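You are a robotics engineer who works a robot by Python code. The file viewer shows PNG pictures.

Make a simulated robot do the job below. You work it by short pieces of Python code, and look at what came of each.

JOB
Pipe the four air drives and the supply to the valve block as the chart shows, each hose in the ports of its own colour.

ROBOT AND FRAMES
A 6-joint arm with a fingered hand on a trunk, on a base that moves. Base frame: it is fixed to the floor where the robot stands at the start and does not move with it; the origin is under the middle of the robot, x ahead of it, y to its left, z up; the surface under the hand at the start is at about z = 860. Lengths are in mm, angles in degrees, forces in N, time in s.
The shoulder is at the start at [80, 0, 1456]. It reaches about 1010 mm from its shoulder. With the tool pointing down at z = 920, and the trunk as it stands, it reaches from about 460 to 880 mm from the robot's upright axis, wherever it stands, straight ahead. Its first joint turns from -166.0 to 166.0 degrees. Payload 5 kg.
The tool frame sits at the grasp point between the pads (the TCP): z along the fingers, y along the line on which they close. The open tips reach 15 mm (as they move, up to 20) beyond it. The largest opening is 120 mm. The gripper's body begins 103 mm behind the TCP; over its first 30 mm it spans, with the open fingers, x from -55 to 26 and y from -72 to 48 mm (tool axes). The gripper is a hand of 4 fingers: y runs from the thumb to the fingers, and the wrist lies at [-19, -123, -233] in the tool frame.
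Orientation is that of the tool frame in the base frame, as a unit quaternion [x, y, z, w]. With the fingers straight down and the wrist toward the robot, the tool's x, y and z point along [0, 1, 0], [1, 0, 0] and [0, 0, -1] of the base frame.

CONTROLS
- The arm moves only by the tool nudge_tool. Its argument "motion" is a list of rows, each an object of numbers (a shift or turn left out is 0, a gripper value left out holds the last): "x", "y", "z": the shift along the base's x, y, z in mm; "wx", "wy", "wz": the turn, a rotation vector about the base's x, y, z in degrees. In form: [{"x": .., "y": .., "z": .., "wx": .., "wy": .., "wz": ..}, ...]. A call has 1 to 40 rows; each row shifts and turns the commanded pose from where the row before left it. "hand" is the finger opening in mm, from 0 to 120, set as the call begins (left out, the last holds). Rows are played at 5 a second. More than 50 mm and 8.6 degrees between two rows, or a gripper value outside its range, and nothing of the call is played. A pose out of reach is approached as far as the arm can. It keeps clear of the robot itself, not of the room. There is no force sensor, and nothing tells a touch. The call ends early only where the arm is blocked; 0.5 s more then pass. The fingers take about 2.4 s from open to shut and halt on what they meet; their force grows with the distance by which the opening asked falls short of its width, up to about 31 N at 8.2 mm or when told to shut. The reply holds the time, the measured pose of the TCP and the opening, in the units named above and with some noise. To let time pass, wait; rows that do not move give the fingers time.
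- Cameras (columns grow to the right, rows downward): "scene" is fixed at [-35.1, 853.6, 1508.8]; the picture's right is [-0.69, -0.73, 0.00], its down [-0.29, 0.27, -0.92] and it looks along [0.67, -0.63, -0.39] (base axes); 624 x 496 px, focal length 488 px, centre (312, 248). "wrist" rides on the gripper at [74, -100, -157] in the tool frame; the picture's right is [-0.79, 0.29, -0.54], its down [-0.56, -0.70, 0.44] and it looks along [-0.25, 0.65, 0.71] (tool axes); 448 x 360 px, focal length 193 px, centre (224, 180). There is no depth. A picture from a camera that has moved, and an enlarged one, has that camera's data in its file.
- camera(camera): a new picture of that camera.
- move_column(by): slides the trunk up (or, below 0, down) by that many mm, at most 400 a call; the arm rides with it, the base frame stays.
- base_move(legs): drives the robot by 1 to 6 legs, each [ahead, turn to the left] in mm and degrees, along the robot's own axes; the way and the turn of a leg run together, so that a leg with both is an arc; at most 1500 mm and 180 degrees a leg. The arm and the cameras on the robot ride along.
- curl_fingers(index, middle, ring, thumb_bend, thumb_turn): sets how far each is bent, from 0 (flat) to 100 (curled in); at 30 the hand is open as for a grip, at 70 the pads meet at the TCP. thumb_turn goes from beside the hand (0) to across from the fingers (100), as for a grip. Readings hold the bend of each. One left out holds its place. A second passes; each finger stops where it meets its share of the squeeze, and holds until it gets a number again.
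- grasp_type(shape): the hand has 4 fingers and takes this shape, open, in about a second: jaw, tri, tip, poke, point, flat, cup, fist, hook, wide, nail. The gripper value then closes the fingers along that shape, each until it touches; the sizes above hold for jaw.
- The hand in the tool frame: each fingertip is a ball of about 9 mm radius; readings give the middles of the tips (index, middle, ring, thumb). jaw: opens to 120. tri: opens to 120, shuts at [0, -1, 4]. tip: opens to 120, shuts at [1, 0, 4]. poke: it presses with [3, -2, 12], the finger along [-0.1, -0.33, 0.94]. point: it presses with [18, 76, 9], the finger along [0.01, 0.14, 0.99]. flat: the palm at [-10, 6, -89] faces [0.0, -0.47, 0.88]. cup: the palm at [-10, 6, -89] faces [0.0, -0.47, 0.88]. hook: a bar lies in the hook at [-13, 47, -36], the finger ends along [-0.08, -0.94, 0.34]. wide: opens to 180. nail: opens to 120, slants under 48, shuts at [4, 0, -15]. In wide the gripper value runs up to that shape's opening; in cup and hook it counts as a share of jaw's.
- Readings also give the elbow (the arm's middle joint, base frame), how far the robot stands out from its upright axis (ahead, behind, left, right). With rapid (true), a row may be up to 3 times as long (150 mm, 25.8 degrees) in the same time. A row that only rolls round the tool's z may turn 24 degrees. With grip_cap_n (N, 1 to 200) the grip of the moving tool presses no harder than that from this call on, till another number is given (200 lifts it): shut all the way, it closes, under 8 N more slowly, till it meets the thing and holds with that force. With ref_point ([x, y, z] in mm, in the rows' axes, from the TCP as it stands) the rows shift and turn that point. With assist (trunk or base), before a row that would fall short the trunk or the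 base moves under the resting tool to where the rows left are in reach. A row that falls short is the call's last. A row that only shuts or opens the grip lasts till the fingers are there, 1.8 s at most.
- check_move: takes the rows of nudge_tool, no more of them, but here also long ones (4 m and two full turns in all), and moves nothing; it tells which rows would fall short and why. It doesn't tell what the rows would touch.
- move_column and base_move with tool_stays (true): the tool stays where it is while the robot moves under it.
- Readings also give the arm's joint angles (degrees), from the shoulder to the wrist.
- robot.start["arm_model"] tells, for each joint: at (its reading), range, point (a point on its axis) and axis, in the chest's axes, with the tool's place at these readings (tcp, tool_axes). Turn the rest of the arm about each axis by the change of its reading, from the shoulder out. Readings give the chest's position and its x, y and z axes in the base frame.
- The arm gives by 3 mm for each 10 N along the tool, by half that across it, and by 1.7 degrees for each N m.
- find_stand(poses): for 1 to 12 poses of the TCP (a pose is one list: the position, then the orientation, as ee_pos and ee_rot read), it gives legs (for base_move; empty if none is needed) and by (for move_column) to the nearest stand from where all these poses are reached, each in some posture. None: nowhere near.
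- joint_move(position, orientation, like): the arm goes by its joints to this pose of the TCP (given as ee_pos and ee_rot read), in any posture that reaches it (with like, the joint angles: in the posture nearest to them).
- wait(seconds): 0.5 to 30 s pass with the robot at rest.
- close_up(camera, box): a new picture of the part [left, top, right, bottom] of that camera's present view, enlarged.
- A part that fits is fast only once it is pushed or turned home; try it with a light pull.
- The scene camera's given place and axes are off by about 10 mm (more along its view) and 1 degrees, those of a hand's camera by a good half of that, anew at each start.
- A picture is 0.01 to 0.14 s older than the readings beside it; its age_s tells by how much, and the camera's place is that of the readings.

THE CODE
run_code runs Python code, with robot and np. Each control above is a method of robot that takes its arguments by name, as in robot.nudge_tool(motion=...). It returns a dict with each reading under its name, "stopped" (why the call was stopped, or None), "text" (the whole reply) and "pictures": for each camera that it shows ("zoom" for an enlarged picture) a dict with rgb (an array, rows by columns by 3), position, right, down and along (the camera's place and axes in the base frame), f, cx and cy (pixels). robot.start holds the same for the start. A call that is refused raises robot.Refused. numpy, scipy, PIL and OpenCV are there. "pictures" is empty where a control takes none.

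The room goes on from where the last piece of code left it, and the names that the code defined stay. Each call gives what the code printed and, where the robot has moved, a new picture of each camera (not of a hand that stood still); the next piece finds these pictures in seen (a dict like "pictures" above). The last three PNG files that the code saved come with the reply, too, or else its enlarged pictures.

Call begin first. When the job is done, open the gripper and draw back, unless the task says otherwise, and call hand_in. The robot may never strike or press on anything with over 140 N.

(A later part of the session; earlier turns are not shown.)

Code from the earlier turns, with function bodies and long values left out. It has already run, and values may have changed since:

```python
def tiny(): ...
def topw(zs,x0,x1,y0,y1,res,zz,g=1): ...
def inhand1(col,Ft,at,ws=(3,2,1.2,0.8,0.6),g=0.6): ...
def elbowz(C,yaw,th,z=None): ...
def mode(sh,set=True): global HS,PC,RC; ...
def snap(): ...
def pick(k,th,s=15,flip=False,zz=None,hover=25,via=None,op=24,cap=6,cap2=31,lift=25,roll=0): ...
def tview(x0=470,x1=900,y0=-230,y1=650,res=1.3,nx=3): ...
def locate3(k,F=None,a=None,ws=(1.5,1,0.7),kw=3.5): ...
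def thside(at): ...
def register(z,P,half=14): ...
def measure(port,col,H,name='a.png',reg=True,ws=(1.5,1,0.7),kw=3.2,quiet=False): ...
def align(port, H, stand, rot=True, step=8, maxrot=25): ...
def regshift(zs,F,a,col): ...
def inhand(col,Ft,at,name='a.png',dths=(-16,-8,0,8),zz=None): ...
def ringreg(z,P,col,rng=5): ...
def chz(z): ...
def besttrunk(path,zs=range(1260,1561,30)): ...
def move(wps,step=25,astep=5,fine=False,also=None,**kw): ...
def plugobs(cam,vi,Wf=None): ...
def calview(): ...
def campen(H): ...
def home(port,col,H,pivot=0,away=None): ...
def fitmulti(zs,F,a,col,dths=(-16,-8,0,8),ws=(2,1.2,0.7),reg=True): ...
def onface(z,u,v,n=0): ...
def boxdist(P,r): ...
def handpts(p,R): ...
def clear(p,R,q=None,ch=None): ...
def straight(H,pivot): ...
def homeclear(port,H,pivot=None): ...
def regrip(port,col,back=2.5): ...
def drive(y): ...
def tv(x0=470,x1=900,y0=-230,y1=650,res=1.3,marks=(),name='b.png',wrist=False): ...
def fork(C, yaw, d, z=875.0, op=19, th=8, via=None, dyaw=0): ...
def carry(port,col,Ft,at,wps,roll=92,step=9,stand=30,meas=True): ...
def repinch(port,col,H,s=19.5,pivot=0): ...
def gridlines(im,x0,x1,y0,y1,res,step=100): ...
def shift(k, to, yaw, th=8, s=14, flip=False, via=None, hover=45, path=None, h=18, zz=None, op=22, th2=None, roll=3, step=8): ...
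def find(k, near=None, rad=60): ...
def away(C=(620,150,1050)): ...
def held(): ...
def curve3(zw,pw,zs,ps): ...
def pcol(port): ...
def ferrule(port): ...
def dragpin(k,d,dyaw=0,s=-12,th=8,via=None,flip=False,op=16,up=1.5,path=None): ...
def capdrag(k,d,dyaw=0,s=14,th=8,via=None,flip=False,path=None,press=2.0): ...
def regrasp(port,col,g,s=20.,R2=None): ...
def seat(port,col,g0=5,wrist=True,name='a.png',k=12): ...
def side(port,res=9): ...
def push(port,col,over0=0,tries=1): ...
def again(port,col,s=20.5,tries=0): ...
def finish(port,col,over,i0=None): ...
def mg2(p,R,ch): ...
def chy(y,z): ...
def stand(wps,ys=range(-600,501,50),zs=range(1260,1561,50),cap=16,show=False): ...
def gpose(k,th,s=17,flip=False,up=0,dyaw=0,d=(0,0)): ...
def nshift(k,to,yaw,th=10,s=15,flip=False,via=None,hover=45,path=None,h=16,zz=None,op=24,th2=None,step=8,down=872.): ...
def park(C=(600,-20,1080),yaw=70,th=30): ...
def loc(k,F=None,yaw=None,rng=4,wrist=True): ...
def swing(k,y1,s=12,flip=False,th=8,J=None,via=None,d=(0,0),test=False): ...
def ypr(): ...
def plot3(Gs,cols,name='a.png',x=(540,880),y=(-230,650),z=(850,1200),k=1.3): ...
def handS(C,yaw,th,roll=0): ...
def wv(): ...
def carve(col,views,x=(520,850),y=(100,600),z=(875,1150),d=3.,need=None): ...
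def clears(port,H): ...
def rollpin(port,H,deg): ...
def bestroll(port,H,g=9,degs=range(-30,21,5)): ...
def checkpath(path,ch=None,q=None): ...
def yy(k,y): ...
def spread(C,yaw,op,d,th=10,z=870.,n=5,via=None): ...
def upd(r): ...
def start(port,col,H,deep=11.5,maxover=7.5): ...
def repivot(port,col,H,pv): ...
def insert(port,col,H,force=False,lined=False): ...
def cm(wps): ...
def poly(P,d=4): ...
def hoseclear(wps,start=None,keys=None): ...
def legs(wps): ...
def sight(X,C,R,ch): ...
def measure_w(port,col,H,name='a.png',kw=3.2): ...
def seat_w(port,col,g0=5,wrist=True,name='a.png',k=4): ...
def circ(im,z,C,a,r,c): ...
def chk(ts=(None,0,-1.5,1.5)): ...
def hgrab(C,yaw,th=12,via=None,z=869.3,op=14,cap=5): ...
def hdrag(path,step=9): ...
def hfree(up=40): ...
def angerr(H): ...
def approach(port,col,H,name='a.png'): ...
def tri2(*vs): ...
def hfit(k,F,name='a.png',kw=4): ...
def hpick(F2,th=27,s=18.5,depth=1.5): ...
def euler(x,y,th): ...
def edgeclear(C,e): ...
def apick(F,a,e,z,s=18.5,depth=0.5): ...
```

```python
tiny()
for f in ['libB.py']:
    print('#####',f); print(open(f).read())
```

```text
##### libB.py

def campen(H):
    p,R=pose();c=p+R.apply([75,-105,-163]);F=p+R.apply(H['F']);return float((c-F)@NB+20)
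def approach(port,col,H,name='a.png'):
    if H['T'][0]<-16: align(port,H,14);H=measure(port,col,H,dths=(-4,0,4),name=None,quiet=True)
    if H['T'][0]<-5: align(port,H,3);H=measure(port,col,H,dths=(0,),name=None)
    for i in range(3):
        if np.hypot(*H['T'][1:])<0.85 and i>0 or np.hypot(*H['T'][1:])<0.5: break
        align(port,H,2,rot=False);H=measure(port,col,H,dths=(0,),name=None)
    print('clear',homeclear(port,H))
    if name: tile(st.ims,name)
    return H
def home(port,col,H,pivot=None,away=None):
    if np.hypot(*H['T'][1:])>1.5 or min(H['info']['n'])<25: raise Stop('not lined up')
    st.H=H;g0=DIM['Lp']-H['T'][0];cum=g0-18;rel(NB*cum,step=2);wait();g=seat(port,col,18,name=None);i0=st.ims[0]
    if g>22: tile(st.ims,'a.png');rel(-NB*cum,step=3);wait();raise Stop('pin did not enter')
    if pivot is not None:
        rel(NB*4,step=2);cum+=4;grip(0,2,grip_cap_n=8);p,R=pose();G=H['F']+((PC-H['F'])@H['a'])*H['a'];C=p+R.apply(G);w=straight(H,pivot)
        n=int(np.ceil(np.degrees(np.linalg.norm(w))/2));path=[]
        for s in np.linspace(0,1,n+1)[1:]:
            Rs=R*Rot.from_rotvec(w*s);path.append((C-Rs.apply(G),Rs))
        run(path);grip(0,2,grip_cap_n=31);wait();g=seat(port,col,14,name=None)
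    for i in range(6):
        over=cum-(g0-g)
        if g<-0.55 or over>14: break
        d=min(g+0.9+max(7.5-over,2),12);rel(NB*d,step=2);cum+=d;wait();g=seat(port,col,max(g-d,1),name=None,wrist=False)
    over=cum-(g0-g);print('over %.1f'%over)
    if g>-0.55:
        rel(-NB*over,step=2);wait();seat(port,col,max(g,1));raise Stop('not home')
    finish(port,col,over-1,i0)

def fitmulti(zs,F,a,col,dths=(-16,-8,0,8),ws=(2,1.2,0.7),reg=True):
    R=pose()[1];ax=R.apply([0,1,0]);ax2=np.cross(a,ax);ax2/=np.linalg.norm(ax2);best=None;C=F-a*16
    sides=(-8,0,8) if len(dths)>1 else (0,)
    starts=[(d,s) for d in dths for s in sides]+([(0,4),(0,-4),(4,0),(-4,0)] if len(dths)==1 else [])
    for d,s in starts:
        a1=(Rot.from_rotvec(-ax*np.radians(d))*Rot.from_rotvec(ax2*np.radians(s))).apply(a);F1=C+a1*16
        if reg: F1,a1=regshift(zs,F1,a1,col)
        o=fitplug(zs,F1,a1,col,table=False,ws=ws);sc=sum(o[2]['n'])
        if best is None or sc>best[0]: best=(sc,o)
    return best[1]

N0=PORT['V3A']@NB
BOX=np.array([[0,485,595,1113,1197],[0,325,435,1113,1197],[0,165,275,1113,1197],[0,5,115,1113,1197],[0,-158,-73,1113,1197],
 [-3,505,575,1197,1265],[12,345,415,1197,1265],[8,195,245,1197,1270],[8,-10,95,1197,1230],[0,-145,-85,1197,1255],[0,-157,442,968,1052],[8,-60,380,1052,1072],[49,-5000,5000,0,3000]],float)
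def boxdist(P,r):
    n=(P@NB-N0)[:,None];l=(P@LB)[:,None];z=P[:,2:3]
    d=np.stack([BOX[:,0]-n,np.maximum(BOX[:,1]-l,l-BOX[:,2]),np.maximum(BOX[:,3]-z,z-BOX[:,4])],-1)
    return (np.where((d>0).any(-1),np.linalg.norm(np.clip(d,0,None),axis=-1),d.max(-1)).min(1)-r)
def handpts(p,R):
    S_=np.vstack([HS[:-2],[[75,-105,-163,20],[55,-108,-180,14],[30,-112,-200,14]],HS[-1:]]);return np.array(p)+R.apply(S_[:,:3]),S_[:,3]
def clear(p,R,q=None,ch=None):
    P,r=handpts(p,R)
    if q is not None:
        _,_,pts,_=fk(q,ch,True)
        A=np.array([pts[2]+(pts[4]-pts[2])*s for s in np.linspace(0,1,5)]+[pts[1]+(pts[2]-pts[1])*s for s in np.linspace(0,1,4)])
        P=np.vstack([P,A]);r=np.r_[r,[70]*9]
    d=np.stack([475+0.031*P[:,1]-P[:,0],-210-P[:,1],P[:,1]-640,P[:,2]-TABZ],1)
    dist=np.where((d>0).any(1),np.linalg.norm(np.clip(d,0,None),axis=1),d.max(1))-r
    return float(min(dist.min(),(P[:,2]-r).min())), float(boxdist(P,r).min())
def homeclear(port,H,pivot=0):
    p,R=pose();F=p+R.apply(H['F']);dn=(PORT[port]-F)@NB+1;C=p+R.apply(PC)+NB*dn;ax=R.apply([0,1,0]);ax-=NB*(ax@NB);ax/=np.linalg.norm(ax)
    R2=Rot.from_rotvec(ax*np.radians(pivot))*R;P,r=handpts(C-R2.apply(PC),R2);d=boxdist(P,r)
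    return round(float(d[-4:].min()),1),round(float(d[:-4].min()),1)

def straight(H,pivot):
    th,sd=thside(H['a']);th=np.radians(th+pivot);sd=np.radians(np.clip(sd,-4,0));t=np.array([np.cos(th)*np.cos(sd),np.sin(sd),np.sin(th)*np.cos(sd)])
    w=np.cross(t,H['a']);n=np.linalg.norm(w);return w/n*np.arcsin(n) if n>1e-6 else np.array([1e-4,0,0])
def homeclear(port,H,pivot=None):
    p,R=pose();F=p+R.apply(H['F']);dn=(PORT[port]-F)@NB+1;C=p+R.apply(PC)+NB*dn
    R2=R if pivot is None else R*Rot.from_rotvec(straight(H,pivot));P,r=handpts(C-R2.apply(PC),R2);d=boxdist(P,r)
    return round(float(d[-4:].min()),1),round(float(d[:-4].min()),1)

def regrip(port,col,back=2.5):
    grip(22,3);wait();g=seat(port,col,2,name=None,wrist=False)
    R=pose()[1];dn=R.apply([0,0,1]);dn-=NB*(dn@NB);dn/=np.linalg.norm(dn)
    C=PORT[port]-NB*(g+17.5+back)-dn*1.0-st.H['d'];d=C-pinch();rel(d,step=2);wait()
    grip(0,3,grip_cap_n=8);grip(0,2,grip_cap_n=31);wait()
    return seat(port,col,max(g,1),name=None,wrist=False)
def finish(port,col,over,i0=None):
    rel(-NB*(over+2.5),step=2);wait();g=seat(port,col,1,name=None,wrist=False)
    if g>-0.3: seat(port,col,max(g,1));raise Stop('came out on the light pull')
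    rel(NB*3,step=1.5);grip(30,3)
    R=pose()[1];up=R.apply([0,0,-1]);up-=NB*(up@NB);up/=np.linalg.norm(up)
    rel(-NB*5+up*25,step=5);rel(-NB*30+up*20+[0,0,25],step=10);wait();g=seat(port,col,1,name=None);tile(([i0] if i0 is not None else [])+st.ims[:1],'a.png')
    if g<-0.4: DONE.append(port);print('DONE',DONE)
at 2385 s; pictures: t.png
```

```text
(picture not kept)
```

View /workdir/runs/start0/libC.py

```text
     1	
     2	def drive(y):
     3	    c,Rc=chest();d=(y-c[1])/Rc[1,0]
     4	    if abs(d)>15:
     5	        r=upd(robot.base_move(legs=[[float(d),0]],tool_stays=True));wait();print('base',r['chest position'],r['robot x, y, heading'][2],r['stopped'])
     6	def tv(x0=470,x1=900,y0=-230,y1=650,res=1.3,marks=(),name='b.png',wrist=False):
     7	    nx=max(1,int(round((y1-y0)/260)));zs=[Sf];ys=np.linspace(y0,y1,2*nx+1)[1::2]
     8	    for yy in ys: zs.append(fix(zoom('scene',*proj(Sf,[(x0+x1)/2,yy,865]),2.4),'scene'))
     9	    if wrist: zs=[fix(robot.camera(camera='wrist')['pictures']['wrist'],'wrist')]
    10	    im=topw(zs,x0,x1,y0,y1,res,864,0.8)
    11	    for m in marks:
    12	        F,y=PLUG[m] if isinstance(m,str) else m;a=avec(y,0);l=np.array([-a[1],a[0],0]);C=np.array([F[0],F[1],0.])-(17*a if isinstance(m,str) else 0)
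    13	        for (s0,s1,l0,l1) in [(-12,10,-47,56),(-65,-25,-45,5)]:
    14	            Q=[C+a*s+l*t for s,t in [(s0,l0),(s1,l0),(s1,l1),(s0,l1)]]
    15	            cv2.polylines(im,[np.array([[(y1-q[1])*res,(x1-q[0])*res] for q in Q]).round().astype(np.int32)],True,(0,255,0),1)
    16	    if name: save(im,name)
    17	    return im
    18	def park(C=(600,-20,1080),yaw=70):
    19	    p=pinch();e=ypr();move([([p[0],p[1],max(p[2],990)],e[0],e[1],e[2]),(C,yaw,35,0)],step=35,astep=7)
    20	
    21	def fork(C,yaw,d,z=875.,op=19,th=8,via=None,dyaw=0):
    22	    # straddle a plug with the tip shape and slide it by d on the table
    23	    mode('tip');C=np.array([C[0],C[1],z]);grip(op,2)
    24	    move((via or [])+[(C+[0,0,40],yaw,th,3)]);move([(C+[0,0,14],yaw,th,3)],step=9)
    25	    e=C-pinch();rel([e[0],e[1],0]);rel([0,0,e[2]],step=3);wait();print('fork err',pinch()-C)
    26	    p=pinch();move([(np.array([p[0]+d[0],p[1]+d[1],z]),yaw+dyaw,th,3)],step=4,astep=3);grip(op+4,1);rel([0,0,35],step=8);wait()
    27	
    28	def carry(port,col,Ft,at,wps,roll=92,step=9,stand=30,meas=True):
    29	    th=thside(at)[0];s=-(PC-Ft)@at;Cpre=PORT[port]-NB*(s+29+stand)
    30	    wps=[(w[0],w[1],th,w[2]) for w in wps]+[(Cpre,BYAW,th,roll)]
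    31	    move(wps,step=step,astep=3);tips()
    32	    if not held(): raise Stop('plug lost')
    33	    H=dict(F=Ft,a=at,d=np.zeros(3))
    34	    return measure(port,col,H) if meas else H
    35	
    36	def start(port,col,H,deep=10.):
    37	    if np.hypot(*H['T'][1:])>1.5 or min(H['info']['n'])<25: raise Stop('not lined up')
    38	    st.H=H;g0=DIM['Lp']-H['T'][0];cum=g0-19;rel(NB*cum,step=2);wait();g=seat(port,col,19,name=None);st.i0=st.ims[0]
    39	    if g>23: tile(st.ims,'a.png');rel(-NB*cum,step=3);wait();raise Stop('pin did not enter')
    40	    for i in range(3):
    41	        over=cum-(g0-g)
    42	        if g<deep+1.3 or over>5.5: break
    43	        d=min(g-deep+max(2.5-over,0),g-deep+5.5-over);d=max(d,1.5);rel(NB*d,step=2);cum+=d;wait();g=seat(port,col,max(g-d+2,1),name=None,wrist=False)
    44	    st.over=cum-(g0-g);st.g=g;print('over %.1f'%st.over)
    45	    if g>14.5: raise Stop('shallow')
    46	def repinch(port,col,H,s=19.5,pivot=0):
    47	    rel(-NB*st.over);grip(23,3);wait();g=seat(port,col,st.g,name=None,wrist=False)
    48	    if g>st.g+3: seat(port,col,g);raise Stop('slid out')
    49	    p,R=pose();s0=-(PC-H['F'])@H['a'];off=H['F']-s0*H['a']-PC;off[1]=0
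    50	    dn=R.apply([0,0,1]);dn-=NB*(dn@NB);dn/=np.linalg.norm(dn)
    51	    sink=np.clip(np.linalg.norm(off)-0.5,0,6.5)
    52	    C=p+R.apply(PC)+dn*sink;C+=NB*((PORT[port]-C)@NB-g-s);R2=R*Rot.from_rotvec(straight(H,pivot))
    53	    n=max(3,int(np.degrees((R2*R.inv()).magnitude())/3));C0=p+R.apply(PC);path=[]
    54	    for t in np.linspace(0,1,n+1)[1:]:
    55	        Rs=Rot.from_rotvec((R2*R.inv()).as_rotvec()*t)*R;path.append((C0+(C-C0)*t-Rs.apply(PC),Rs))
    56	    run(path);wait();grip(0,3,grip_cap_n=8);grip(0,2,grip_cap_n=31);wait();tips()
    57	    st.g=seat(port,col,g,name=None)
    58	def push(port,col):
    59	    g=g0=st.g;cum=0
    60	    P,r=handpts(pose()[0]+NB*(g+1),pose()[1]);d=boxdist(P,r);print('clearance at home: camera %.0f fingers %.0f'%(d[-4:].min(),d[:-4].min()))
    61	    if d[-4:].min()<3: raise Stop('camera too near')
    62	    for i in range(7):
    63	        over=cum-(g0-g)
    64	        if g<-0.55 or over>14: break
    65	        d=min(g+0.9+max(7.5-over,2),12);rel(NB*d,step=2);cum+=d;wait();g=seat(port,col,max(g-d+5,1),name=None,wrist=False)
    66	    over=cum-(g0-g);print('over %.1f'%over);tips()
    67	    if g>-0.55:
    68	        rel(-NB*(over-1),step=2);wait();st.g=seat(port,col,max(g,1));raise Stop('not home')
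    69	    finish(port,col,over-1.5,st.i0)
    70	
    71	def shift(k,to,yaw,th=8,s=14,flip=False,via=None,hover=45,path=None,h=18,zz=None,op=22,th2=None,roll=3,step=8):
    72	    # gentle tip pinch, carry low, set down; yaw is the pin's heading at the end
    73	    mode('tip')
    74	    Ft,at=pick(k,th,s=s,flip=flip,via=via,hover=hover,op=op,cap=8,cap2=None,lift=h,zz=zz,roll=roll)
    75	    if not held(): grip(22,1);rel([0,0,20]);raise Stop('pinch lost')
    76	    z=pinch()[2];o=-180 if flip else 0;th2=th if th2 is None else th2
    77	    wps=[([q[0],q[1],z+(q[3] if len(q)>3 else 0)],q[2]+o,th,roll) for q in (path or [])]+[([to[0],to[1],z],yaw+o,th2,3)]
    78	    move(wps,step=step,astep=4);tips()
    79	    if not held(): raise Stop('pinch lost on the way')
    80	    rel([0,0,872.3-pinch()[2]],step=4);wait()
    81	    grip(23,3);rel([0,0,25],step=8);wait()
    82	    PLUG[k]=(np.array([to[0],to[1],AXZ])+s*avec(yaw,0),yaw)
    83	def find(k,near=None,rad=60):
    84	    # coarse search for a barrel of this colour near the last known place, any heading; heading from the pin side
    85	    F0,y0=PLUG[k];C0=np.array(F0,float)-14*avec(y0,0) if near is None else np.array([near[0],near[1],AXZ])
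    86	    z=fix(zoom('scene',*proj(Sf,C0),4),'scene');M=softmask(z,k[0]);best=[]
    87	    for i in np.arange(-rad,rad+1,6):
    88	        for j in np.arange(-rad,rad+1,6):
    89	            C=C0+[i,j,0];C[2]=AXZ;u,v=proj(z,C).astype(int)
    90	            if not(0<u<624 and 0<v<496) or M[v,u]<0.3: continue
    91	            for y in y0+np.arange(-75,76,25): a=avec(y,0);best.append((regscore(z,M,C+14.25*a,a)-0.001*np.hypot(i,j),C,y))
    92	    if not best: raise Stop('no barrel near')
    93	    sc,C,y=max(best,key=lambda b:b[0]);return locate(k,F=C+14.25*avec(y,0),yaw=y,rng=4)
    94	
    95	def push(port,col,over0=0):
    96	    g=g0=st.g;cum=over0;gp=99
    97	    P,r=handpts(pose()[0]+NB*(g+1),pose()[1]);d=boxdist(P,r);print('clearance at home: camera %.0f fingers %.0f'%(d[-4:].min(),d[:-4].min()))
    98	    if d[-4:].min()<2: rel(-NB*over0);raise Stop('camera too near')
    99	    for i in range(7):
   100	        over=cum-(g0-g)
   101	        if g<-0.55 or over>14 or (g<-0.3 and over>10) or (g<0.1 and gp-g<0.25 and over>9): break
   102	        gp=g;d=min(g+0.9+max(7.5-over,2),12,15.5-over);rel(NB*d,step=2);cum+=d;wait();g=seat(port,col,max(g-d+5,1),name=None,wrist=False)
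   103	    over=cum-(g0-g);print('over %.1f'%over)
   104	    if g>0.1:
   105	        rel(-NB*(over-1),step=2);wait();st.g=seat(port,col,max(g,1));raise Stop('not home')
   106	    st.g=g;finish(port,col,over-1.5,None)
   107	def insert(port,col,H):
   108	    H=approach(port,col,H,name=None);c=homeclear(port,H)
   109	    start(port,col,H)
   110	    if c[0]>=6 and c[1]>=1.5: push(port,col,st.over)
   111	    else:
   112	        pv=next((v for v in range(0,25,2) if homeclear(port,H,v)[0]>=8),24);print('repinch, pivot',pv)
   113	        repinch(port,col,H,pivot=pv);push(port,col)
   114	
   115	def finish(port,col,over,i0=None):
   116	    g1=seat(port,col,1,name=None,wrist=False)
   117	    rel(-NB*(over+2.5),step=2);wait();g=seat(port,col,1,name=None,wrist=False)
   118	    if g>g1+0.7: seat(port,col,max(g,1));raise Stop('came out on the light pull')
   119	    rel(NB*2);grip(30,3)
   120	    R=pose()[1];up=R.apply([0,0,-1]);up-=NB*(up@NB);up/=np.linalg.norm(up)
   121	    rel(-NB*6+up*25,step=5);rel(-NB*30+up*20+[0,0,25],step=10);wait();g=seat(port,col,1,name=None,wrist=False);save(st.ims[0][60:300,80:400],'a.png')
   122	    if g<-0.35: DONE.append(port);print('DONE',DONE)
   123	    else: raise Stop('check the seat')
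   124	def away(C=(620,150,1050)):
   125	    p=pinch();e=ypr();move([([p[0]-40,p[1]-20,max(p[2]+50,1070)],e[0],e[1],e[2]),([(p[0]+C[0])/2-20,(p[1]+C[1])/2,max(p[2]+30,1080)],35,35,40),(C,70,35,0)],step=35,astep=7)
   126	
   127	def held():
   128	    t=st.r['fingertips'];return t[0][1]-t[3][1]>21
   129	
   130	def finish(port,col,over,i0=None):
   131	    g1=st.g
   132	    rel(-NB*6.5,step=3);grip(0,3,grip_cap_n=5);rel(-NB*float(np.clip(over-6.5,0,4)+3.5),step=2);wait();g=seat(port,col,1,name=None,wrist=False)
   133	    if g>g1+0.7: seat(port,col,max(g,1));raise Stop('came out on the light pull')
   134	    grip(30,3,grip_cap_n=31)
   135	    R=pose()[1];up=R.apply([0,0,-1]);up-=NB*(up@NB);up/=np.linalg.norm(up)
   136	    rel(-NB*6+up*25,step=5);rel(-NB*30+up*20+[0,0,25],step=10);wait();g=seat(port,col,1,name=None,wrist=False);save(st.ims[0][60:300,80:400],'a.png')
   137	    seat_barrel(port,col,1,name=None,wrist=False)
   138	    if g<HOME[col]+0.45: DONE.append(port);print('DONE',DONE)
   139	    else: raise Stop('check the seat')
   140	def again(port,col,s=20.5):
   141	    grip(23,3);wait();g=seat(port,col,2,name=None,wrist=False)
   142	    rel(NB*((PORT[port]-pinch())@NB-g-s),step=2);wait();grip(0,3,grip_cap_n=8);grip(0,2,grip_cap_n=31);wait();st.g=g;push(port,col)
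   143	
   144	def pcol(port): return 'R' if port in('IN','SO') else ('B' if port[-1]=='A' else 'Y')
   145	def ferrule(port):
   146	    # place of the steel ferrule along the port's axis, from its two colour edges (colour bias cancels)
   147	    P=PORT[port];z=fix(zoom('scene',*proj(Sf,P-NB*28),12),'scene');z['position']=z['position']+SOFF.get(port,np.zeros(3))
   148	    v=z['position']-(P-NB*32);v/=np.linalg.norm(v);cot=(-v@NB)/np.sqrt(1-(v@NB)**2);e1=np.cross(NB,v);e1/=np.linalg.norm(e1)
   149	    s=np.arange(10,48,0.05);c=colch(cv2.GaussianBlur(z['rgb'],(0,0),0.8),pcol(port))
   150	    pr=np.mean([map_coordinates(c,(proj(z,P-s[:,None]*NB+e1*o)-0.5).T[::-1],order=1) for o in (-0.6,0,0.6)],0)
   151	    g=gaussian_filter1d(pr,6,order=1);a0=28-5.6*cot;b0=36.5-2.5*cot
   152	    m=np.abs(s-a0)<4.5;sa=s[m][np.argmin(g[m])];m=(s>sa+4)&(s<sa+(b0-a0)+3);sb=s[m][np.argmax(g[m])]
   153	    st.fim=z['rgb'][128:368,172:452]
   154	    return round(sa+5.6*cot,2),round(sb+2.5*cot,2),round((sa+5.6*cot+sb+2.5*cot)/2-32.25,2)
   155	
   156	HOME={'R':-1.0,'B':-0.55,'Y':-1.45}
   157	def push(port,col,over0=0,tries=2):
   158	    g=g0=st.g;cum=over0;gp=99;hm=HOME[col]
   159	    P,r=handpts(pose()[0]+NB*(g+1),pose()[1]);d=boxdist(P,r);print('clearance at home: camera %.0f fingers %.0f'%(d[-4:].min(),d[:-4].min()))
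   160	    if d[-4:].min()<2: rel(-NB*over0);raise Stop('camera too near')
   161	    for i in range(7):
   162	        over=cum-(g0-g)
   163	        if g<hm+0.35 or over>11.5: break
   164	        gp=g;d=min(g-hm+max(8-over,2),12,13.5-over+max(g-hm,0)*0.3);rel(NB*d,step=2);cum+=d;wait();g=seat(port,col,max(g-d+5,1),name=None,wrist=False)
   165	    over=cum-(g0-g);print('over %.1f'%over);st.g=g
   166	    if g>=hm+0.35 and not(tries==0 and g<hm+0.7):
   167	        rel(-NB*7.5,step=3);wait()
   168	        if tries==0 or g>12.5: seat(port,col,max(g,1));raise Stop('not home')
   169	        return again(port,col,tries=tries-1 if g>hm+0.8 else 0)
   170	    finish(port,col,over-1.5)
   171	def again(port,col,s=20.5,tries=1):
   172	    grip(23,3);wait();g=seat(port,col,max(st.g,1),name=None,wrist=False)
   173	    rel(NB*((PORT[port]-pinch())@NB-g-s),step=2);wait();grip(0,3,grip_cap_n=8);grip(0,2,grip_cap_n=31);wait();st.g=g+(0.5 if g<HOME[col]+0.35 else 0);push(port,col,0,tries)
   174	
   175	def dragpin(k,d,dyaw=0,s=-12,th=8,via=None,flip=False,op=16,up=1.5,path=None):
   176	    mode('tip');F,y=PLUG[k];C=F-s*avec(y,0);C[2]=871.;yy=y-180 if flip else y;grip(op,2)
   177	    move((via or [])+[(C+[0,0,42],yy,th,3)]);move([(C+[0,0,14],yy,th,3)],step=9)
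   178	    e=C-pinch();rel([e[0],e[1],0]);rel([0,0,e[2]],step=4);wait();print('drag err',pinch()-C,end=' ')
   179	    grip(0,3,grip_cap_n=7);tips();p=pinch()
   180	    move([(p+[q[0],q[1],up],yy+q[2],th,3) for q in (path or [])]+[(p+[d[0],d[1],up],yy+dyaw,th,3)],step=6,astep=3);tips();grip(20,3);rel([0,0,35],step=8);wait()
   181	    PLUG[k]=(np.array([C[0]+d[0],C[1]+d[1],AXZ])+s*avec(y+dyaw,0),y+dyaw)
   182	
   183	def capdrag(k,d,dyaw=0,s=14,th=8,via=None,flip=False,path=None,press=2.0):
   184	    mode('tip');F,y=PLUG[k];C=F-s*avec(y,0);C[2]=F[2]+11.8-press;yy=y-180 if flip else y;grip(6,2,grip_cap_n=31)
   185	    move((via or [])+[(C+[0,0,36],yy,th,0)]);move([(C+[0,0,10],yy,th,0)],step=9)
   186	    e=C-pinch();rel([e[0],e[1],0]);rel([0,0,e[2]],step=3);wait();print('drag err',pinch()-C,end=' ');tips();p=pinch()
   187	    move([(p+[q[0],q[1],0],yy+q[2],th,0) for q in (path or [])]+[(p+[d[0],d[1],0],yy+dyaw,th,0)],step=6,astep=3);grip(14,1);rel([0,0,35],step=8);wait()
   188	    PLUG[k]=(np.array([C[0]+d[0],C[1]+d[1],AXZ])+s*avec(y+dyaw,0),y+dyaw)
   189	
   190	def insert(port,col,H,force=False):
   191	    H=approach(port,col,H,name=None);c=homeclear(port,H);s0=(PC-H['F'])@H['a'];off=H['F']+s0*H['a']-PC
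   192	    start(port,col,H)
   193	    if c[0]>=6 and c[1]>=1.5 and not force and np.hypot(off[0],off[2])<6.2 and s0<-16: push(port,col,st.over)
   194	    else:
   195	        pv=next((v for v in range(0,25,2) if homeclear(port,H,v)[0]>=8),24);print('repinch, pivot',pv)
   196	        repinch(port,col,H,s=20.5,pivot=pv);push(port,col)
   197	
   198	def regrasp(port,col,g,s=20.,R2=None):
   199	    P=PORT[port];Wf=fix(robot.camera(camera='wrist')['pictures']['wrist'],'wrist');F=P-NB*g
   200	    zs=fix(zoom('scene',*proj(Sf,F),10),'scene');zs['position']=zs['position']+SOFF.get(port,np.zeros(3))
   201	    zw=fix(zoom('wrist',*proj(Wf,F),3.5),'wrist');D=dict(DIM);D['Lp']=max(g,2.)
   202	    def prior(F,a):
   203	        e=F+a*((P-F)@NB)/(a@NB)-P;return np.repeat([e@LB*0.3,e[2]*0.3,a@LB*2,(a[2]-0.05)*2],5)
   204	    F,a,info,pts=fitplug([zs,zw],F,NB,col,table=False,ws=(2.5,1.5,0.8),prior=prior,D=D);g=(P-F)@NB
   205	    print('in port: gap %.1f dir'%g,np.round(np.array(ang(a))-[BYAW,0],1),info['n'])
   206	    a=NB+np.clip(a-NB,-0.08,0.08);a/=np.linalg.norm(a);G=P-a*(g+s);G0=P-NB*(g+s)
   207	    p,R=pose();R2=R2 or R;dn=R2.apply([0,0,1]);dn-=NB*(dn@NB);dn/=np.linalg.norm(dn);C=G-dn*1.5-R2.apply([0,1.0,0]);C0=pinch()
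   208	    n=max(3,int(np.degrees((R2*R.inv()).magnitude())/3));path=[]
   209	    for t in np.linspace(0,1,n+1)[1:]:
   210	        Rs=Rot.from_rotvec((R2*R.inv()).as_rotvec()*t)*R;path.append((C0+(C-C0)*t-Rs.apply(PC),Rs))
   211	    run(path);wait();grip(0,3,grip_cap_n=8);grip(0,2,grip_cap_n=31);rel((G0-G)*0.7);wait();tips()
   212	    if not held(): raise Stop('missed')
   213	    st.g=seat(port,col,g,name=None)
   214	
   215	if 'seat_barrel' not in globals(): seat_barrel=seat
   216	def seat(port,col,g0=5,wrist=True,name='a.png',k=12):
   217	    P=PORT[port];z=fix(zoom('scene',*proj(Sf,P-NB*(g0+18)),k),'scene');z['position']=z['position']+SOFF.get(port,np.zeros(3))
   218	    v=z['position']-(P-NB*32);v/=np.linalg.norm(v);cot=(-v@NB)/np.sqrt(1-(v@NB)**2);e1=np.cross(NB,v);e1/=np.linalg.norm(e1)
   219	    s=np.arange(5,85,0.05);c=colch(cv2.GaussianBlur(z['rgb'],(0,0),0.8),col);t={'Y':0.62,'B':0.25,'R':0.45}[col];a0=28.25-5.6*cot;b0=35.7-2.5*cot;best=None
   220	    for o0 in (0,-1,1):
   221	        pr=np.mean([map_coordinates(c,(proj(z,P-s[:,None]*NB+e1*(o0+o))-0.5).T[::-1],order=1,cval=0) for o in (-0.5,0,0.5)],0);q=np.clip((pr-t)/0.2,-1,1)
   222	        def mean(a,b): m=(s>=a)&(s<b);return q[m].mean() if m.any() else 0
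   223	        for d in np.arange(max(-1.5,g0-11),g0+11,0.25):
   224	            sc=1.5*mean(a0+d-2.2,a0+d)-1.5*mean(a0+d,b0+d-1.2)+0.8*mean(b0+d+0.5,b0+d+3)-0.08*abs(o0)-0.01*abs(d-g0)
   225	            if best is None or sc>best[0]: best=(sc,d,pr)
   226	    sc,d,pr=best;gr=gaussian_filter1d(pr,6,order=1);m=np.abs(s-a0-d)<1.5;d=s[m][np.argmin(gr[m])]-a0;g=d+HOME[col]
   227	    im=overlay(dict(z,rgb=bright(z,0.7)),P-NB*(d-1),NB,dict(DIM,Lp=max(d,2.)));ims=[im[68:428,72:552]]
   228	    if wrist:
   229	        Wf=fix(robot.camera(camera='wrist')['pictures']['wrist'],'wrist');ims.append(bright(zoom('wrist',*proj(Wf,P-NB*12),4),0.7))
   230	    if name: tile(ims,name)
   231	    st.ims=ims;print('out %.1f q%.1f pn %.1f;'%(d,sc,(pinch()-P)@NB),end=' ')
   232	    if sc<2.3: tile(ims,'a.png');raise Stop('ferrule not seen')
   233	    return g
   234	
   235	def side(port,res=9):
   236	    P=PORT[port];Wf=fix(robot.camera(camera='wrist')['pictures']['wrist'],'wrist');C=P-NB*15
   237	    z=fix(zoom('wrist',*proj(Wf,C),6),'wrist');v=C-z['position'];v/=np.linalg.norm(v);e=np.cross(NB,v);e/=np.linalg.norm(e)
   238	    im=bright(rectify(z,P-NB*16,-NB,e,23,res),0.6)[int(6*res):int(40*res)].copy()
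   239	    for s in range(-5,40,5): im[:8 if s else 25,int((s+7)*res)]=255
   240	    cv2.putText(im,port+' %.0f deg'%np.degrees(np.arcsin(v@NB)),(150,28),0,0.5,(255,255,255),1);return im
   241	
```

View /workdir/runs/start0/libD.py

```text
     1	
     2	def push(port,col,over0=0,tries=1):
     3	    g=g0=st.g;cum=over0;hm=HOME[col]
     4	    P,r=handpts(pose()[0]+NB*(g+1),pose()[1]);d=boxdist(P,r);print('clearance at home: camera %.0f fingers %.0f'%(d[-4:].min(),d[:-4].min()))
     5	    if d[-4:].min()<2: rel(-NB*over0);raise Stop('camera too near')
     6	    for i in range(7):
     7	        over=cum-(g0-g)
     8	        if (g<hm+0.35 and over>5) or over>11.5: break
     9	        gp=g;d=min(max(g-hm,0)+max(8-over,2),12,13.5-over+max(g-hm,0)*0.3);rel(NB*d,step=2);cum+=d;wait();g=seat(port,col,max(g-d+5,1),name=None,wrist=False)
    10	        if g<hm+2.3 and gp-g<0.3 and cum-(g0-g)>9.5: break
    11	    over=cum-(g0-g);print('over %.1f'%over);st.g=g
    12	    if g>=hm+(1.3 if tries else 2.3):
    13	        rel(-NB*7.5,step=3);wait()
    14	        if tries==0 or g>12.5: seat(port,col,max(g,1));raise Stop('not home')
    15	        return again(port,col,tries=tries-1 if g<hm+2.3 else tries)
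    16	    finish(port,col,over-1.5)
    17	def again(port,col,s=20.5,tries=0):
    18	    st.n_again=getattr(st,'n_again',0)+1
    19	    if st.n_again>3: st.n_again=0;raise Stop('too many tries')
    20	    grip(23,3);wait();g=seat(port,col,max(st.g,1),name=None,wrist=False)
    21	    rel(NB*((PORT[port]-pinch())@NB-g-s),step=2);wait();grip(0,3,grip_cap_n=8);grip(0,2,grip_cap_n=31);wait();st.g=g;push(port,col,0,tries)
    22	def finish(port,col,over,i0=None):
    23	    g1=st.g;st.n_again=0
    24	    rel(-NB*6.5,step=3);grip(0,3,grip_cap_n=5);rel(-NB*float(np.clip(over-6.5,0,4)+3.5),step=2);wait();g=seat(port,col,1,name=None,wrist=False)
    25	    if g>max(g1+0.7,HOME[col]+1.0) and g>g1+1.2: seat(port,col,max(g,1));raise Stop('came out on the light pull')
    26	    grip(30,3,grip_cap_n=31)
    27	    R=pose()[1];up=R.apply([0,0,-1]);up-=NB*(up@NB);up/=np.linalg.norm(up)
    28	    rel(-NB*4+up*25,step=5);wait();sv=side(port)
    29	    rel(-NB*32+up*20+[0,0,25],step=10);wait();g=seat(port,col,1,name=None,wrist=False);tile([st.ims[0][30:336,40:455],sv],'a.png')
    30	    if g<HOME[col]+2.3: DONE.append(port);print('DONE',DONE)
    31	    else: raise Stop('check the seat')
    32	
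    33	def mg2(p,R,ch):
    34	    q=ikneg(p,R,ch)
    35	    if q is None: return -99
    36	    return min(margin(q),(121-q[0])*1.5 if q[1]<45 else 99)
    37	def chy(y,z): c,Rc=chest();return np.array([c[0]+(y-c[1])*Rc[0,0]/Rc[1,0],y,z]),Rc
    38	def stand(wps,ys=range(-600,501,50),zs=range(1260,1561,50),cap=16,show=False):
    39	    ps=[(tcp(w[0],Rp(*w[1:])),Rp(*w[1:])) for w in wps];c=chest()[0];out=[]
    40	    for y in list(ys)+[c[1]]:
    41	        b=max((min(mg2(p,R,chy(y,z)) for p,R in ps),z) for z in zs);out.append((min(b[0],cap)-abs(y-c[1])/150,y,b[1],b[0]))
    42	    if show: print([(int(o[1]),o[2],int(o[3])) for o in out if o[3]>0])
    43	    o=max(out);return round(o[1]),o[2],round(o[3],1)
    44	def gpose(k,th,s=17,flip=False,up=0,dyaw=0,d=(0,0)):
    45	    F,y=PLUG[k];C=F-s*avec(y,0)+[d[0],d[1],0];C[2]=870+up;return (C,y+dyaw-(180 if flip else 0),th,0)
    46	
    47	def nshift(k,to,yaw,th=10,s=15,flip=False,via=None,hover=45,path=None,h=16,zz=None,op=24,th2=None,step=8,down=872.):
    48	    mode('nail')
    49	    Ft,at=pick(k,th,s=s,flip=flip,via=via,hover=hover,op=op,lift=h,zz=zz)
    50	    if not held(): grip(24,1);rel([0,0,20]);raise Stop('pinch lost')
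    51	    z=pinch()[2];o=-180 if flip else 0;th2=th if th2 is None else th2
    52	    wps=[([q[0],q[1],z+(q[3] if len(q)>3 else 0)],q[2]+o,th,0) for q in (path or [])]+[([to[0],to[1],z],yaw+o,th2,0)]
    53	    move(wps,step=step,astep=4);tips()
    54	    if not held(): raise Stop('pinch lost on the way')
    55	    rel([0,0,down-pinch()[2]],step=4);wait()
    56	    grip(26,3);rel([0,0,30],step=8);wait()
    57	    PLUG[k]=(np.array([to[0],to[1],AXZ])+s*avec(yaw,0),yaw)
    58	def park(C=(600,-20,1080),yaw=70,th=30):
    59	    p=pinch();e=ypr()
    60	    try: move([([p[0],p[1],max(p[2],980)],e[0],e[1],e[2]),(C,yaw,th,0)],step=35,astep=7)
    61	    except Stop as x:
    62	        if "robot's body" not in str(x): raise
    63	        st.e=None;print('park short')
    64	def loc(k,F=None,yaw=None,rng=4,wrist=True):
    65	    if F is not None: F=[F[0],F[1],AXZ]
    66	    _,_,ims=locate(k,F=F,yaw=yaw,rng=rng,wrist=wrist);F,y=PLUG[k];PLUG[k]=(F,(y+45)%360-45);return ims
    67	
    68	def swing(k,y1,s=12,flip=False,th=8,J=None,via=None,d=(0,0),test=False):
    69	    F,y=PLUG[k];J=F-37*avec(y,0) if J is None else J;r=37-s;C=F-s*avec(y,0);n=int(abs(y1-y)/20)+1;P=[]
    70	    for t in np.linspace(0,1,n+1)[1:]:
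    71	        yy=y+(y1-y)*t;q=J+r*avec(yy,0)-C;P.append((q[0]+d[0]*t,q[1]+d[1]*t,yy-y))
    72	    if test:
    73	        mode('tip',False);o=180 if flip else 0;r=stand([(C+[0,0,50],y-o,th,0),(C,y-o,th,0)]+[(C+[q[0],q[1],0],y+q[2]-o,th,0) for q in P],show=test==2);mode(st.r['shape'],False);return r
    74	    capdrag(k,P[-1][:2],P[-1][2],s=s,th=th,flip=flip,path=P[:-1],via=via)
    75	
    76	def ypr():
    77	    R=pose()[1];e=getattr(st,'e',None)
    78	    M=(R*RC.inv()).as_matrix();y=M[:,1];roll=np.degrees(np.arcsin(np.clip(-y[2],-1,1)))
    79	    if abs(roll)>68:
    80	        e=np.array([BYAW,25.,np.sign(roll)*88]) if e is None or abs(e[2]-roll)>20 else e
    81	        return least_squares(lambda x:np.r_[np.degrees((Rp(*x)*R.inv()).as_rotvec()),0.25*(x[0]-e[0]),0.001*(x-e)],e).x
    82	    yaw=np.degrees(np.arctan2(y[0],-y[1]))
    83	    M2=(Rot.from_euler('z',yaw,degrees=True)*Rot.from_euler('x',roll,degrees=True)).inv().as_matrix()@M
    84	    return np.array([yaw,np.degrees(np.arctan2(M2[0,2],M2[0,0])),roll])
    85	
    86	def carve(col,x=(560,850),y=(100,600),z=(880,1150),d=3.,views=None):
    87	    if views is None:
    88	        views=[fix(zoom('scene',*proj(Sf,[np.mean(x),np.mean(y),np.mean(z)]),2.2),'scene'),fix(robot.camera(camera='wrist')['pictures']['wrist'],'wrist')]
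    89	    G=np.stack(np.meshgrid(np.arange(*x,d),np.arange(*y,d),np.arange(*z,d),indexing='ij'),-1).reshape(-1,3)
    90	    for v in views:
    91	        M=colch(v['rgb'],col)>{'Y':0.62,'B':0.25,'R':0.45}[col];M&=v['rgb'].max(2)>35
    92	        G=G[(G-v['position'])@v['along']>30];uv=proj(v,G).astype(int);ok=(uv[:,0]>=0)&(uv[:,0]<M.shape[1])&(uv[:,1]>=0)&(uv[:,1]<M.shape[0]);G=G[ok];uv=uv[ok];G=G[M[uv[:,1],uv[:,0]]]
    93	    return G
    94	def plot3(Gs,cols,name='a.png',x=(540,880),y=(-230,650),z=(850,1200),k=1.3):
    95	    W=int((y[1]-y[0])*k);A=np.full((int((x[1]-x[0])*k),W,3),40,np.uint8);B=np.full((int((z[1]-z[0])*k),W,3),25,np.uint8)
    96	    for im,ax,r in ((A,0,x),(B,2,z)):
    97	        for t in range(-200,1300,100):
    98	            if y[0]<t<y[1]: im[:,int((y[1]-t)*k)]=110;cv2.putText(im,str(t),(int((y[1]-t)*k)+2,12),0,0.4,(255,255,255))
    99	            if r[0]<t<r[1]: im[int((r[1]-t)*k)]=110;cv2.putText(im,str(t),(2,int((r[1]-t)*k)-2),0,0.4,(255,255,255))
   100	        for G,c in zip(Gs,cols):
   101	            for g in G: cv2.circle(im,(int((y[1]-g[1])*k),int((r[1]-g[ax])*k)),int(g[3]*k) if len(g)>3 else 1,c,1)
   102	    save(np.vstack([A,B]),name)
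   103	def handS(C,yaw,th,roll=0):
   104	    R=Rp(yaw,th,roll);P,r=handpts(tcp(C,R),R);return np.c_[P,r]
   105	
   106	def wv(): return fix(robot.camera(camera='wrist')['pictures']['wrist'],'wrist')
   107	def carve(col,views,x=(520,850),y=(100,600),z=(875,1150),d=3.,need=None):
   108	    G=np.stack(np.meshgrid(np.arange(*x,d),np.arange(*y,d),np.arange(*z,d),indexing='ij'),-1).reshape(-1,3);n=np.zeros(len(G))
   109	    for i,v in enumerate(views):
   110	        im=v['rgb'].astype(float);M=(colch(v['rgb'],col)>{'Y':0.6,'B':0.22,'R':0.45}[col])&(im.max(2)>35);M=cv2.dilate(M.astype(np.uint8),np.ones((3,3),np.uint8))>0
   111	        uv=proj(v,G);ok=((G-v['position'])@v['along']>30)&(uv[:,0]>=0)&(uv[:,0]<M.shape[1])&(uv[:,1]>=0)&(uv[:,1]<M.shape[0]);uv=np.clip(uv,0,[M.shape[1]-1,M.shape[0]-1]).astype(int)
   112	        hit=ok&M[uv[:,1],uv[:,0]]
   113	        if i==0: keep=hit
   114	        else:
   115	            Hm=np.zeros(M.shape,np.uint8);cv2.fillPoly(Hm,[np.array([[203,280],[208,235],[228,195],[280,120],[448,140],[448,360],[355,360],[320,290],[260,312]])],1)
   116	            keep=hit|~ok|(Hm[uv[:,1],uv[:,0]]>0)
   117	        n+=hit;G=G[keep];n=n[keep]
   118	    return G[n>=(need or min(3,len(views)))]
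   119	
   120	def clears(port,H):
   121	    p,R=pose();o=[]
   122	    for g in (19,12,0):
   123	        P_,r=handpts(p+NB*(29-H['T'][0]-g),R);d=boxdist(P_,r);o.append((g,round(d[-4:].min()),round(d[:-4].min())))
   124	    print(o,[(v,homeclear(port,H,v)[0]) for v in (0,4,8,12,16)],curq())
   125	
   126	def rollpin(port,H,deg):
   127	    p,R=pose();T=H['F']+H['a']*DIM['Lp'];C=p+R.apply(T);n=int(abs(deg)/2.5)+1;path=[]
   128	    for s in np.linspace(0,1,n+1)[1:]:
   129	        Rs=Rot.from_rotvec(NB*np.radians(deg*s))*R;path.append((C-Rs.apply(T),Rs))
   130	    run(path);wait();st.e=None
   131	def bestroll(port,H,g=9,degs=range(-30,21,5)):
   132	    p,R=pose();T=H['F']+H['a']*DIM['Lp'];C=p+R.apply(T)+NB*(29-H['T'][0]-g);o=[]
   133	    for d in degs:
   134	        Rs=Rot.from_rotvec(NB*np.radians(d))*R;P_,r=handpts(C-Rs.apply(T),Rs);o.append((d,round(boxdist(P_,r)[-4:].min())))
   135	    return o
   136	
   137	def checkpath(path,ch=None,q=None):
   138	    q=curq() if q is None else q;m=1e9;j=0;cz=cx=1e9;q10=q[0]
   139	    for p,R in path:
   140	        q2,ok=ik_local(p,R,q,ch)
   141	        if not ok: return dict(m=-99,j=99,cz=0,cx=0,at=p)
   142	        j=max(j,np.abs(q2-q).max());q=q2;mq=margin(q)
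   143	        if q[1]<35 and q[0]>max(122,q10+0.5): mq=min(mq,1)
   144	        if mq<m: m=mq;qm=q
   145	        a,b=clear(p,R,q,ch);cz=min(cz,a);cx=min(cx,b)
   146	    return dict(m=round(m,1),j=round(float(j),1),cz=round(cz),cx=round(cx),q=qm)
   147	def yy(k,y): F,_=PLUG[k];PLUG[k]=(F,y+(_-y+180)%360-180)
   148	
   149	def spread(C,yaw,op,d,th=10,z=870.,n=5,via=None):
   150	    mode('tip');grip(0,3,grip_cap_n=3);C=np.array([C[0],C[1],z])
[321 lines total]
```

View /workdir/runs/start0/libD.py

```text
   150	    mode('tip');grip(0,3,grip_cap_n=3);C=np.array([C[0],C[1],z])
   151	    move((via or [])+[(C+[0,0,40],yaw,th,0)]);move([(C+[0,0,16],yaw,th,0)],step=9)
   152	    e=C-pinch();rel([e[0],e[1],0]);rel([0,0,e[2]],step=4);wait();print('spread err',pinch()-C,end=' ');tips()
   153	    for i in range(n): play([dict(x=d[0]/n/2,y=d[1]/n/2)]*2,hand=op*(i+1)/n,grip_cap_n=31)
   154	    wait(1);tips();rel([0,0,35],step=8);grip(24,2);wait()
   155	
   156	QL=QL.astype(float);QL[2,0]=26.
   157	def upd(r):
   158	    if 'ee_pos' in r: st.r=r
   159	    if r.get('stopped'): print('STOPPED:',r['stopped'])
   160	    if 'out of reach' in r.get('text',''): print('SHORT:',[l for l in r['text'].splitlines() if 'out of reach' in l])
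   161	    return r
   162	
   163	def start(port,col,H,deep=11.5,maxover=7.5):
   164	    if np.hypot(*H['T'][1:])>1.5 or min(H['info']['n'])<25: raise Stop('not lined up')
   165	    hm=HOME[col];st.H=H;g0=DIM['Lp']-H['T'][0];cum=g0-19;rel(NB*cum,step=2);wait();g=seat(port,col,19,name=None);st.i0=st.ims[0]
   166	    if g>23: tile(st.ims,'a.png');rel(-NB*cum,step=3);wait();raise Stop('pin did not enter')
   167	    for i in range(4):
   168	        over=cum-(g0-g)
   169	        if g<deep+1.3 or over>maxover: break
   170	        d=float(np.clip(min(g-deep+max(2.5-over,0),g-deep+5.5-over),1.5,6));rel(NB*d,step=1.5);cum+=d;wait();g=seat(port,col,max(g-d+2,1),name=None,wrist=False)
   171	    st.over=cum-(g0-g);st.g=g;print('over %.1f'%st.over,end=' ');tips()
   172	    if g>15.5: seat(port,col,g);raise Stop('shallow')
   173	def repivot(port,col,H,pv):
   174	    rel(-NB*min(st.over,2.5));grip(23,3);wait();g=seat(port,col,st.g,name=None,wrist=False)
   175	    if g>st.g+4: seat(port,col,g);raise Stop('slid out')
   176	    regrasp(port,col,g,s=20.5,R2=pose()[1]*Rot.from_rotvec(straight(H,pv)));st.e=None
   177	def insert(port,col,H,force=False,lined=False):
   178	    if not lined: H=approach(port,col,H,name=None)
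   179	    c=homeclear(port,H);s0=(PC-H['F'])@H['a'];off=H['F']+s0*H['a']-PC
   180	    cs=bestroll(port,H,11,[0])[0][1]
   181	    if cs<-1.5: clears(port,H);print(bestroll(port,H,11,range(-30,11,2)));raise Stop('camera too near for the start')
   182	    start(port,col,H)
   183	    if c[0]>=6 and c[1]>=1.5 and not force and np.hypot(off[0],off[2])<5.5 and s0<-16 and st.over<6 and st.r['opening']>4.5: push(port,col,st.over)
   184	    else:
   185	        pv=next((v for v in range(0,25,2) if homeclear(port,H,v)[0]>=8),24);print('repinch, pivot',pv)
   186	        repivot(port,col,H,pv);push(port,col)
   187	
   188	def cm(wps):
   189	    p0,R0=pose();rows=[]
   190	    for p,R in plan(wps,45,8): rows+=rows_to(p0,R0,p,R,49,8.5);p0,R0=p,R
   191	    return robot.check_move(motion=[{k:float(v) for k,v in r.items()} for r in rows[:40]])['text'].splitlines()[0]
   192	
   193	def poly(P,d=4):
   194	    P=np.array(P,float);return np.vstack([np.linspace(a,b,int(np.linalg.norm(b-a)/d)+2) for a,b in zip(P[:-1],P[1:])])
   195	HOSE=dict(Y1=poly([(848,327,1135),(790,330,1130),(740,345,1095),(680,360,1055),(620,360,1040),(600,340,1035),(630,320,1048),(690,300,1020),(750,295,995),(846,287,990)]),
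   196	 B2=poly([(854,541,1135),(815,541,1133),(780,510,1080),(745,420,945),(770,320,945),(790,230,975),(844,221,990)]),
   197	 R=poly([(833,-141,1135),(780,-145,1125),(680,-170,1030),(600,-170,1010),(680,-160,1000),(833,-151,990)]))
   198	def hoseclear(wps,start=None,keys=None):
   199	    o={k:1e9 for k in (keys or HOSE)}
   200	    for p,R in plan(wps,20,6,start):
   201	        P_,r=handpts(p,R);r=r.copy();r[-1]=50
   202	        for k in o: o[k]=min(o[k],round((np.linalg.norm(P_[:,None]-HOSE[k][None],axis=2)-r[:,None]).min()-3))
   203	    return o
   204	def legs(wps):
   205	    s=(pinch(),ypr())
   206	    for w in wps: print(np.round(w[0]),w[1:],hoseclear([w],s));s=(np.array(w[0],float),np.array([w[1],w[2],w[3] if len(w)>3 else 0.],float))
   207	def seat(port,col,g0=5,wrist=True,name='a.png',k=12):
   208	    P=PORT[port];z=fix(zoom('scene',*proj(Sf,P-NB*(g0+18)),k),'scene');z['position']=z['position']+SOFF.get(port,np.zeros(3))
   209	    v=z['position']-(P-NB*32);v/=np.linalg.norm(v);cot=(-v@NB)/np.sqrt(1-(v@NB)**2);e1=np.cross(NB,v);e1/=np.linalg.norm(e1)
   210	    s=np.arange(5,85,0.05);c=colch(cv2.GaussianBlur(z['rgb'],(0,0),0.8),col);t={'Y':0.62,'B':0.25,'R':0.45}[col];a0=28.25-5.6*cot;b0=35.7-2.5*cot;best=None
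   211	    for o0 in (0,-1,1):
   212	        pr=np.mean([map_coordinates(c,(proj(z,P-s[:,None]*NB+e1*(o0+o))-0.5).T[::-1],order=1,cval=0) for o in (-0.5,0,0.5)],0);q=np.clip((pr-t)/0.2,-1,1)
   213	        def mean(a,b): m=(s>=a)&(s<b);return q[m].mean() if m.any() else 0
   214	        for d in np.arange(max(-1.5,g0-11),g0+11,0.25):
   215	            sc=1.5*mean(a0+d-2.2,a0+d)-1.5*mean(a0+d,b0+d-1.2)+0.8*max(mean(b0+d+0.5,b0+d+3),0.)-0.08*abs(o0)-0.01*abs(d-g0)
   216	            if best is None or sc>best[0]: best=(sc,d,pr)
   217	    sc,d,pr=best;gr=gaussian_filter1d(pr,6,order=1);m=np.abs(s-a0-d)<1.5;d=s[m][np.argmin(gr[m])]-a0;g=d+HOME[col]
   218	    im=overlay(dict(z,rgb=bright(z,0.7)),P-NB*(d-1),NB,dict(DIM,Lp=max(d,2.)));ims=[im[68:428,72:552]]
   219	    if wrist:
   220	        Wf=fix(robot.camera(camera='wrist')['pictures']['wrist'],'wrist');ims.append(bright(zoom('wrist',*proj(Wf,P-NB*12),4),0.7))
   221	    if name: tile(ims,name)
   222	    st.ims=ims;print('out %.1f q%.1f pn %.1f;'%(d,sc,(pinch()-P)@NB),end=' ')
   223	    if sc<2.3: tile(ims,'a.png');raise Stop('ferrule not seen')
   224	    return g
   225	
   226	
   227	def measure_w(port,col,H,name='a.png',kw=3.2):
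   228	    if not held(): raise Stop('plug lost')
   229	    P=PORT[port];p,R=pose();F=p+H['d']+R.apply(H['F']);a=R.apply(H['a']);Wf=wv()
   230	    zw=fix(zoom('wrist',*proj(Wf,F+a*16-H['d']),kw),'wrist');zw['position']=zw['position']+H['d'];ew=None
   231	    if (P-F)@NB>DIM['Lp']+2.5 and (P-zw['position'])@NB>0.22*np.linalg.norm(P-zw['position']): zw,ew=register(zw,P,7)
   232	    if ew is None and (P-F)@NB>12 and (P-zw['position'])@NB>0.05*np.linalg.norm(P-zw['position']): zw,ew=ringreg(zw,P,col)
   233	    if ew is not None: H['d']=H['d']+ew;F=F+ew
   234	    F0,a0=F.copy(),a.copy();ey=R.apply([0,1,0])
   235	    def prior(F,a): return np.repeat([(F-F0)@ey*0.6,((F+29*a)-(F0+29*a0))@ey*0.6],12)
   236	    F,a,info,pts=fitplug([zw],F,a,col,table=False,ws=(2,1.2,0.7),prior=prior)
   237	    H['F']=R.inv().apply(F-p-H['d']);H['a']=R.inv().apply(a);H['info']=dict(n=info['n']*2);T=F+a*29-P;s=(PC-H['F'])@H['a'];H['T']=np.array([T@NB,T@LB,T[2]])
   238	    print(port,'tip',H['T'],'dir',np.round(np.array(ang(a))-[BYAW,0],1),'th/side',np.round(thside(H['a']),1),'s %.1f'%s,'off',H['F']+s*H['a']-PC,'d',H['d'],ew is not None,info['n'],info['N'])
   239	    zs=fix(zoom('scene',*proj(Sf,(F+P)/2),8),'scene');ims=[]
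   240	    for z,q in zip((zs,zw),(None,pts[0])):
   241	        im=overlay(dict(z,rgb=bright(z,0.5)),F,a,None,q);uv=proj(z,P+4*(np.cos(PH)[:,None]*LB+np.sin(PH)[:,None]*UP));cv2.polylines(im,[np.round((uv-0.5)*16).astype(np.int32)],True,(0,255,255),1,cv2.LINE_AA,4);ims.append(im)
   242	    ims[0]=crop(ims[0],zs,(F+P)/2,180);st.ims=ims
   243	    if name: tile(ims,name)
   244	    return H
   245	def seat_w(port,col,g0=5,wrist=True,name='a.png',k=4):
   246	    P=PORT[port];d=st.H['d'];zw=fix(zoom('wrist',*proj(wv(),P-NB*(g0+12)-d),k),'wrist');zw['position']=zw['position']+d
   247	    F,_=regshift([zw],P-NB*g0,NB,col);g=(P-F)@NB;D=dict(DIM);D['Lp']=max(g,2.);v=F-zw['position'];v-=NB*(v@NB);v/=np.linalg.norm(v)
   248	    def prior(F,a): return np.repeat([(F-P)@v*0.5,a@v*15],10)
   249	    F,a,info,pts=fitplug([zw],F-v*((F-P)@v),NB,col,table=False,ws=(2.5,1.5,0.8),prior=prior,D=D);g=(P-F)@NB
   250	    zs=fix(zoom('scene',*proj(Sf,P-NB*(g+18)),12),'scene')
   251	    st.ims=[overlay(dict(zs,rgb=bright(zs,0.5)),F,a,D,None)[68:428,72:552],overlay(dict(zw,rgb=bright(zw,0.55)),F,a,D,pts[0])]
   252	    if name: tile(st.ims,name)
   253	    print('gap %.1f n%d pn %.1f;'%(g,info['n'][0],(pinch()-P)@NB),end=' ');return g
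   254	
   255	HOSE['B1']=poly([(849,381,1135),(780,385,1120),(700,420,1060),(620,465,1015),(625,440,975),(680,400,965),(760,350,975),(848,341,990)])
   256	HOSE['B2']=poly([(854,541,1135),(790,541,1130),(755,500,1070),(725,440,975),(735,410,950),(770,320,945),(790,230,975),(844,221,990)])
   257	def hgrab(C,yaw,th=12,via=None,z=869.3,op=14,cap=5):
   258	    mode('tip');C=np.array([C[0],C[1],z]);grip(op,2,grip_cap_n=31)
   259	    move((via or [])+[(C+[0,0,40],yaw,th,0)]);move([(C+[0,0,14],yaw,th,0)],step=9)
   260	    e=C-pinch();rel([e[0],e[1],0]);rel([0,0,e[2]],step=4);wait();print('grab err',pinch()-C,end=' ');grip(0,3,grip_cap_n=cap);tips();st.hz=z;st.hth=th
[321 lines total]
```

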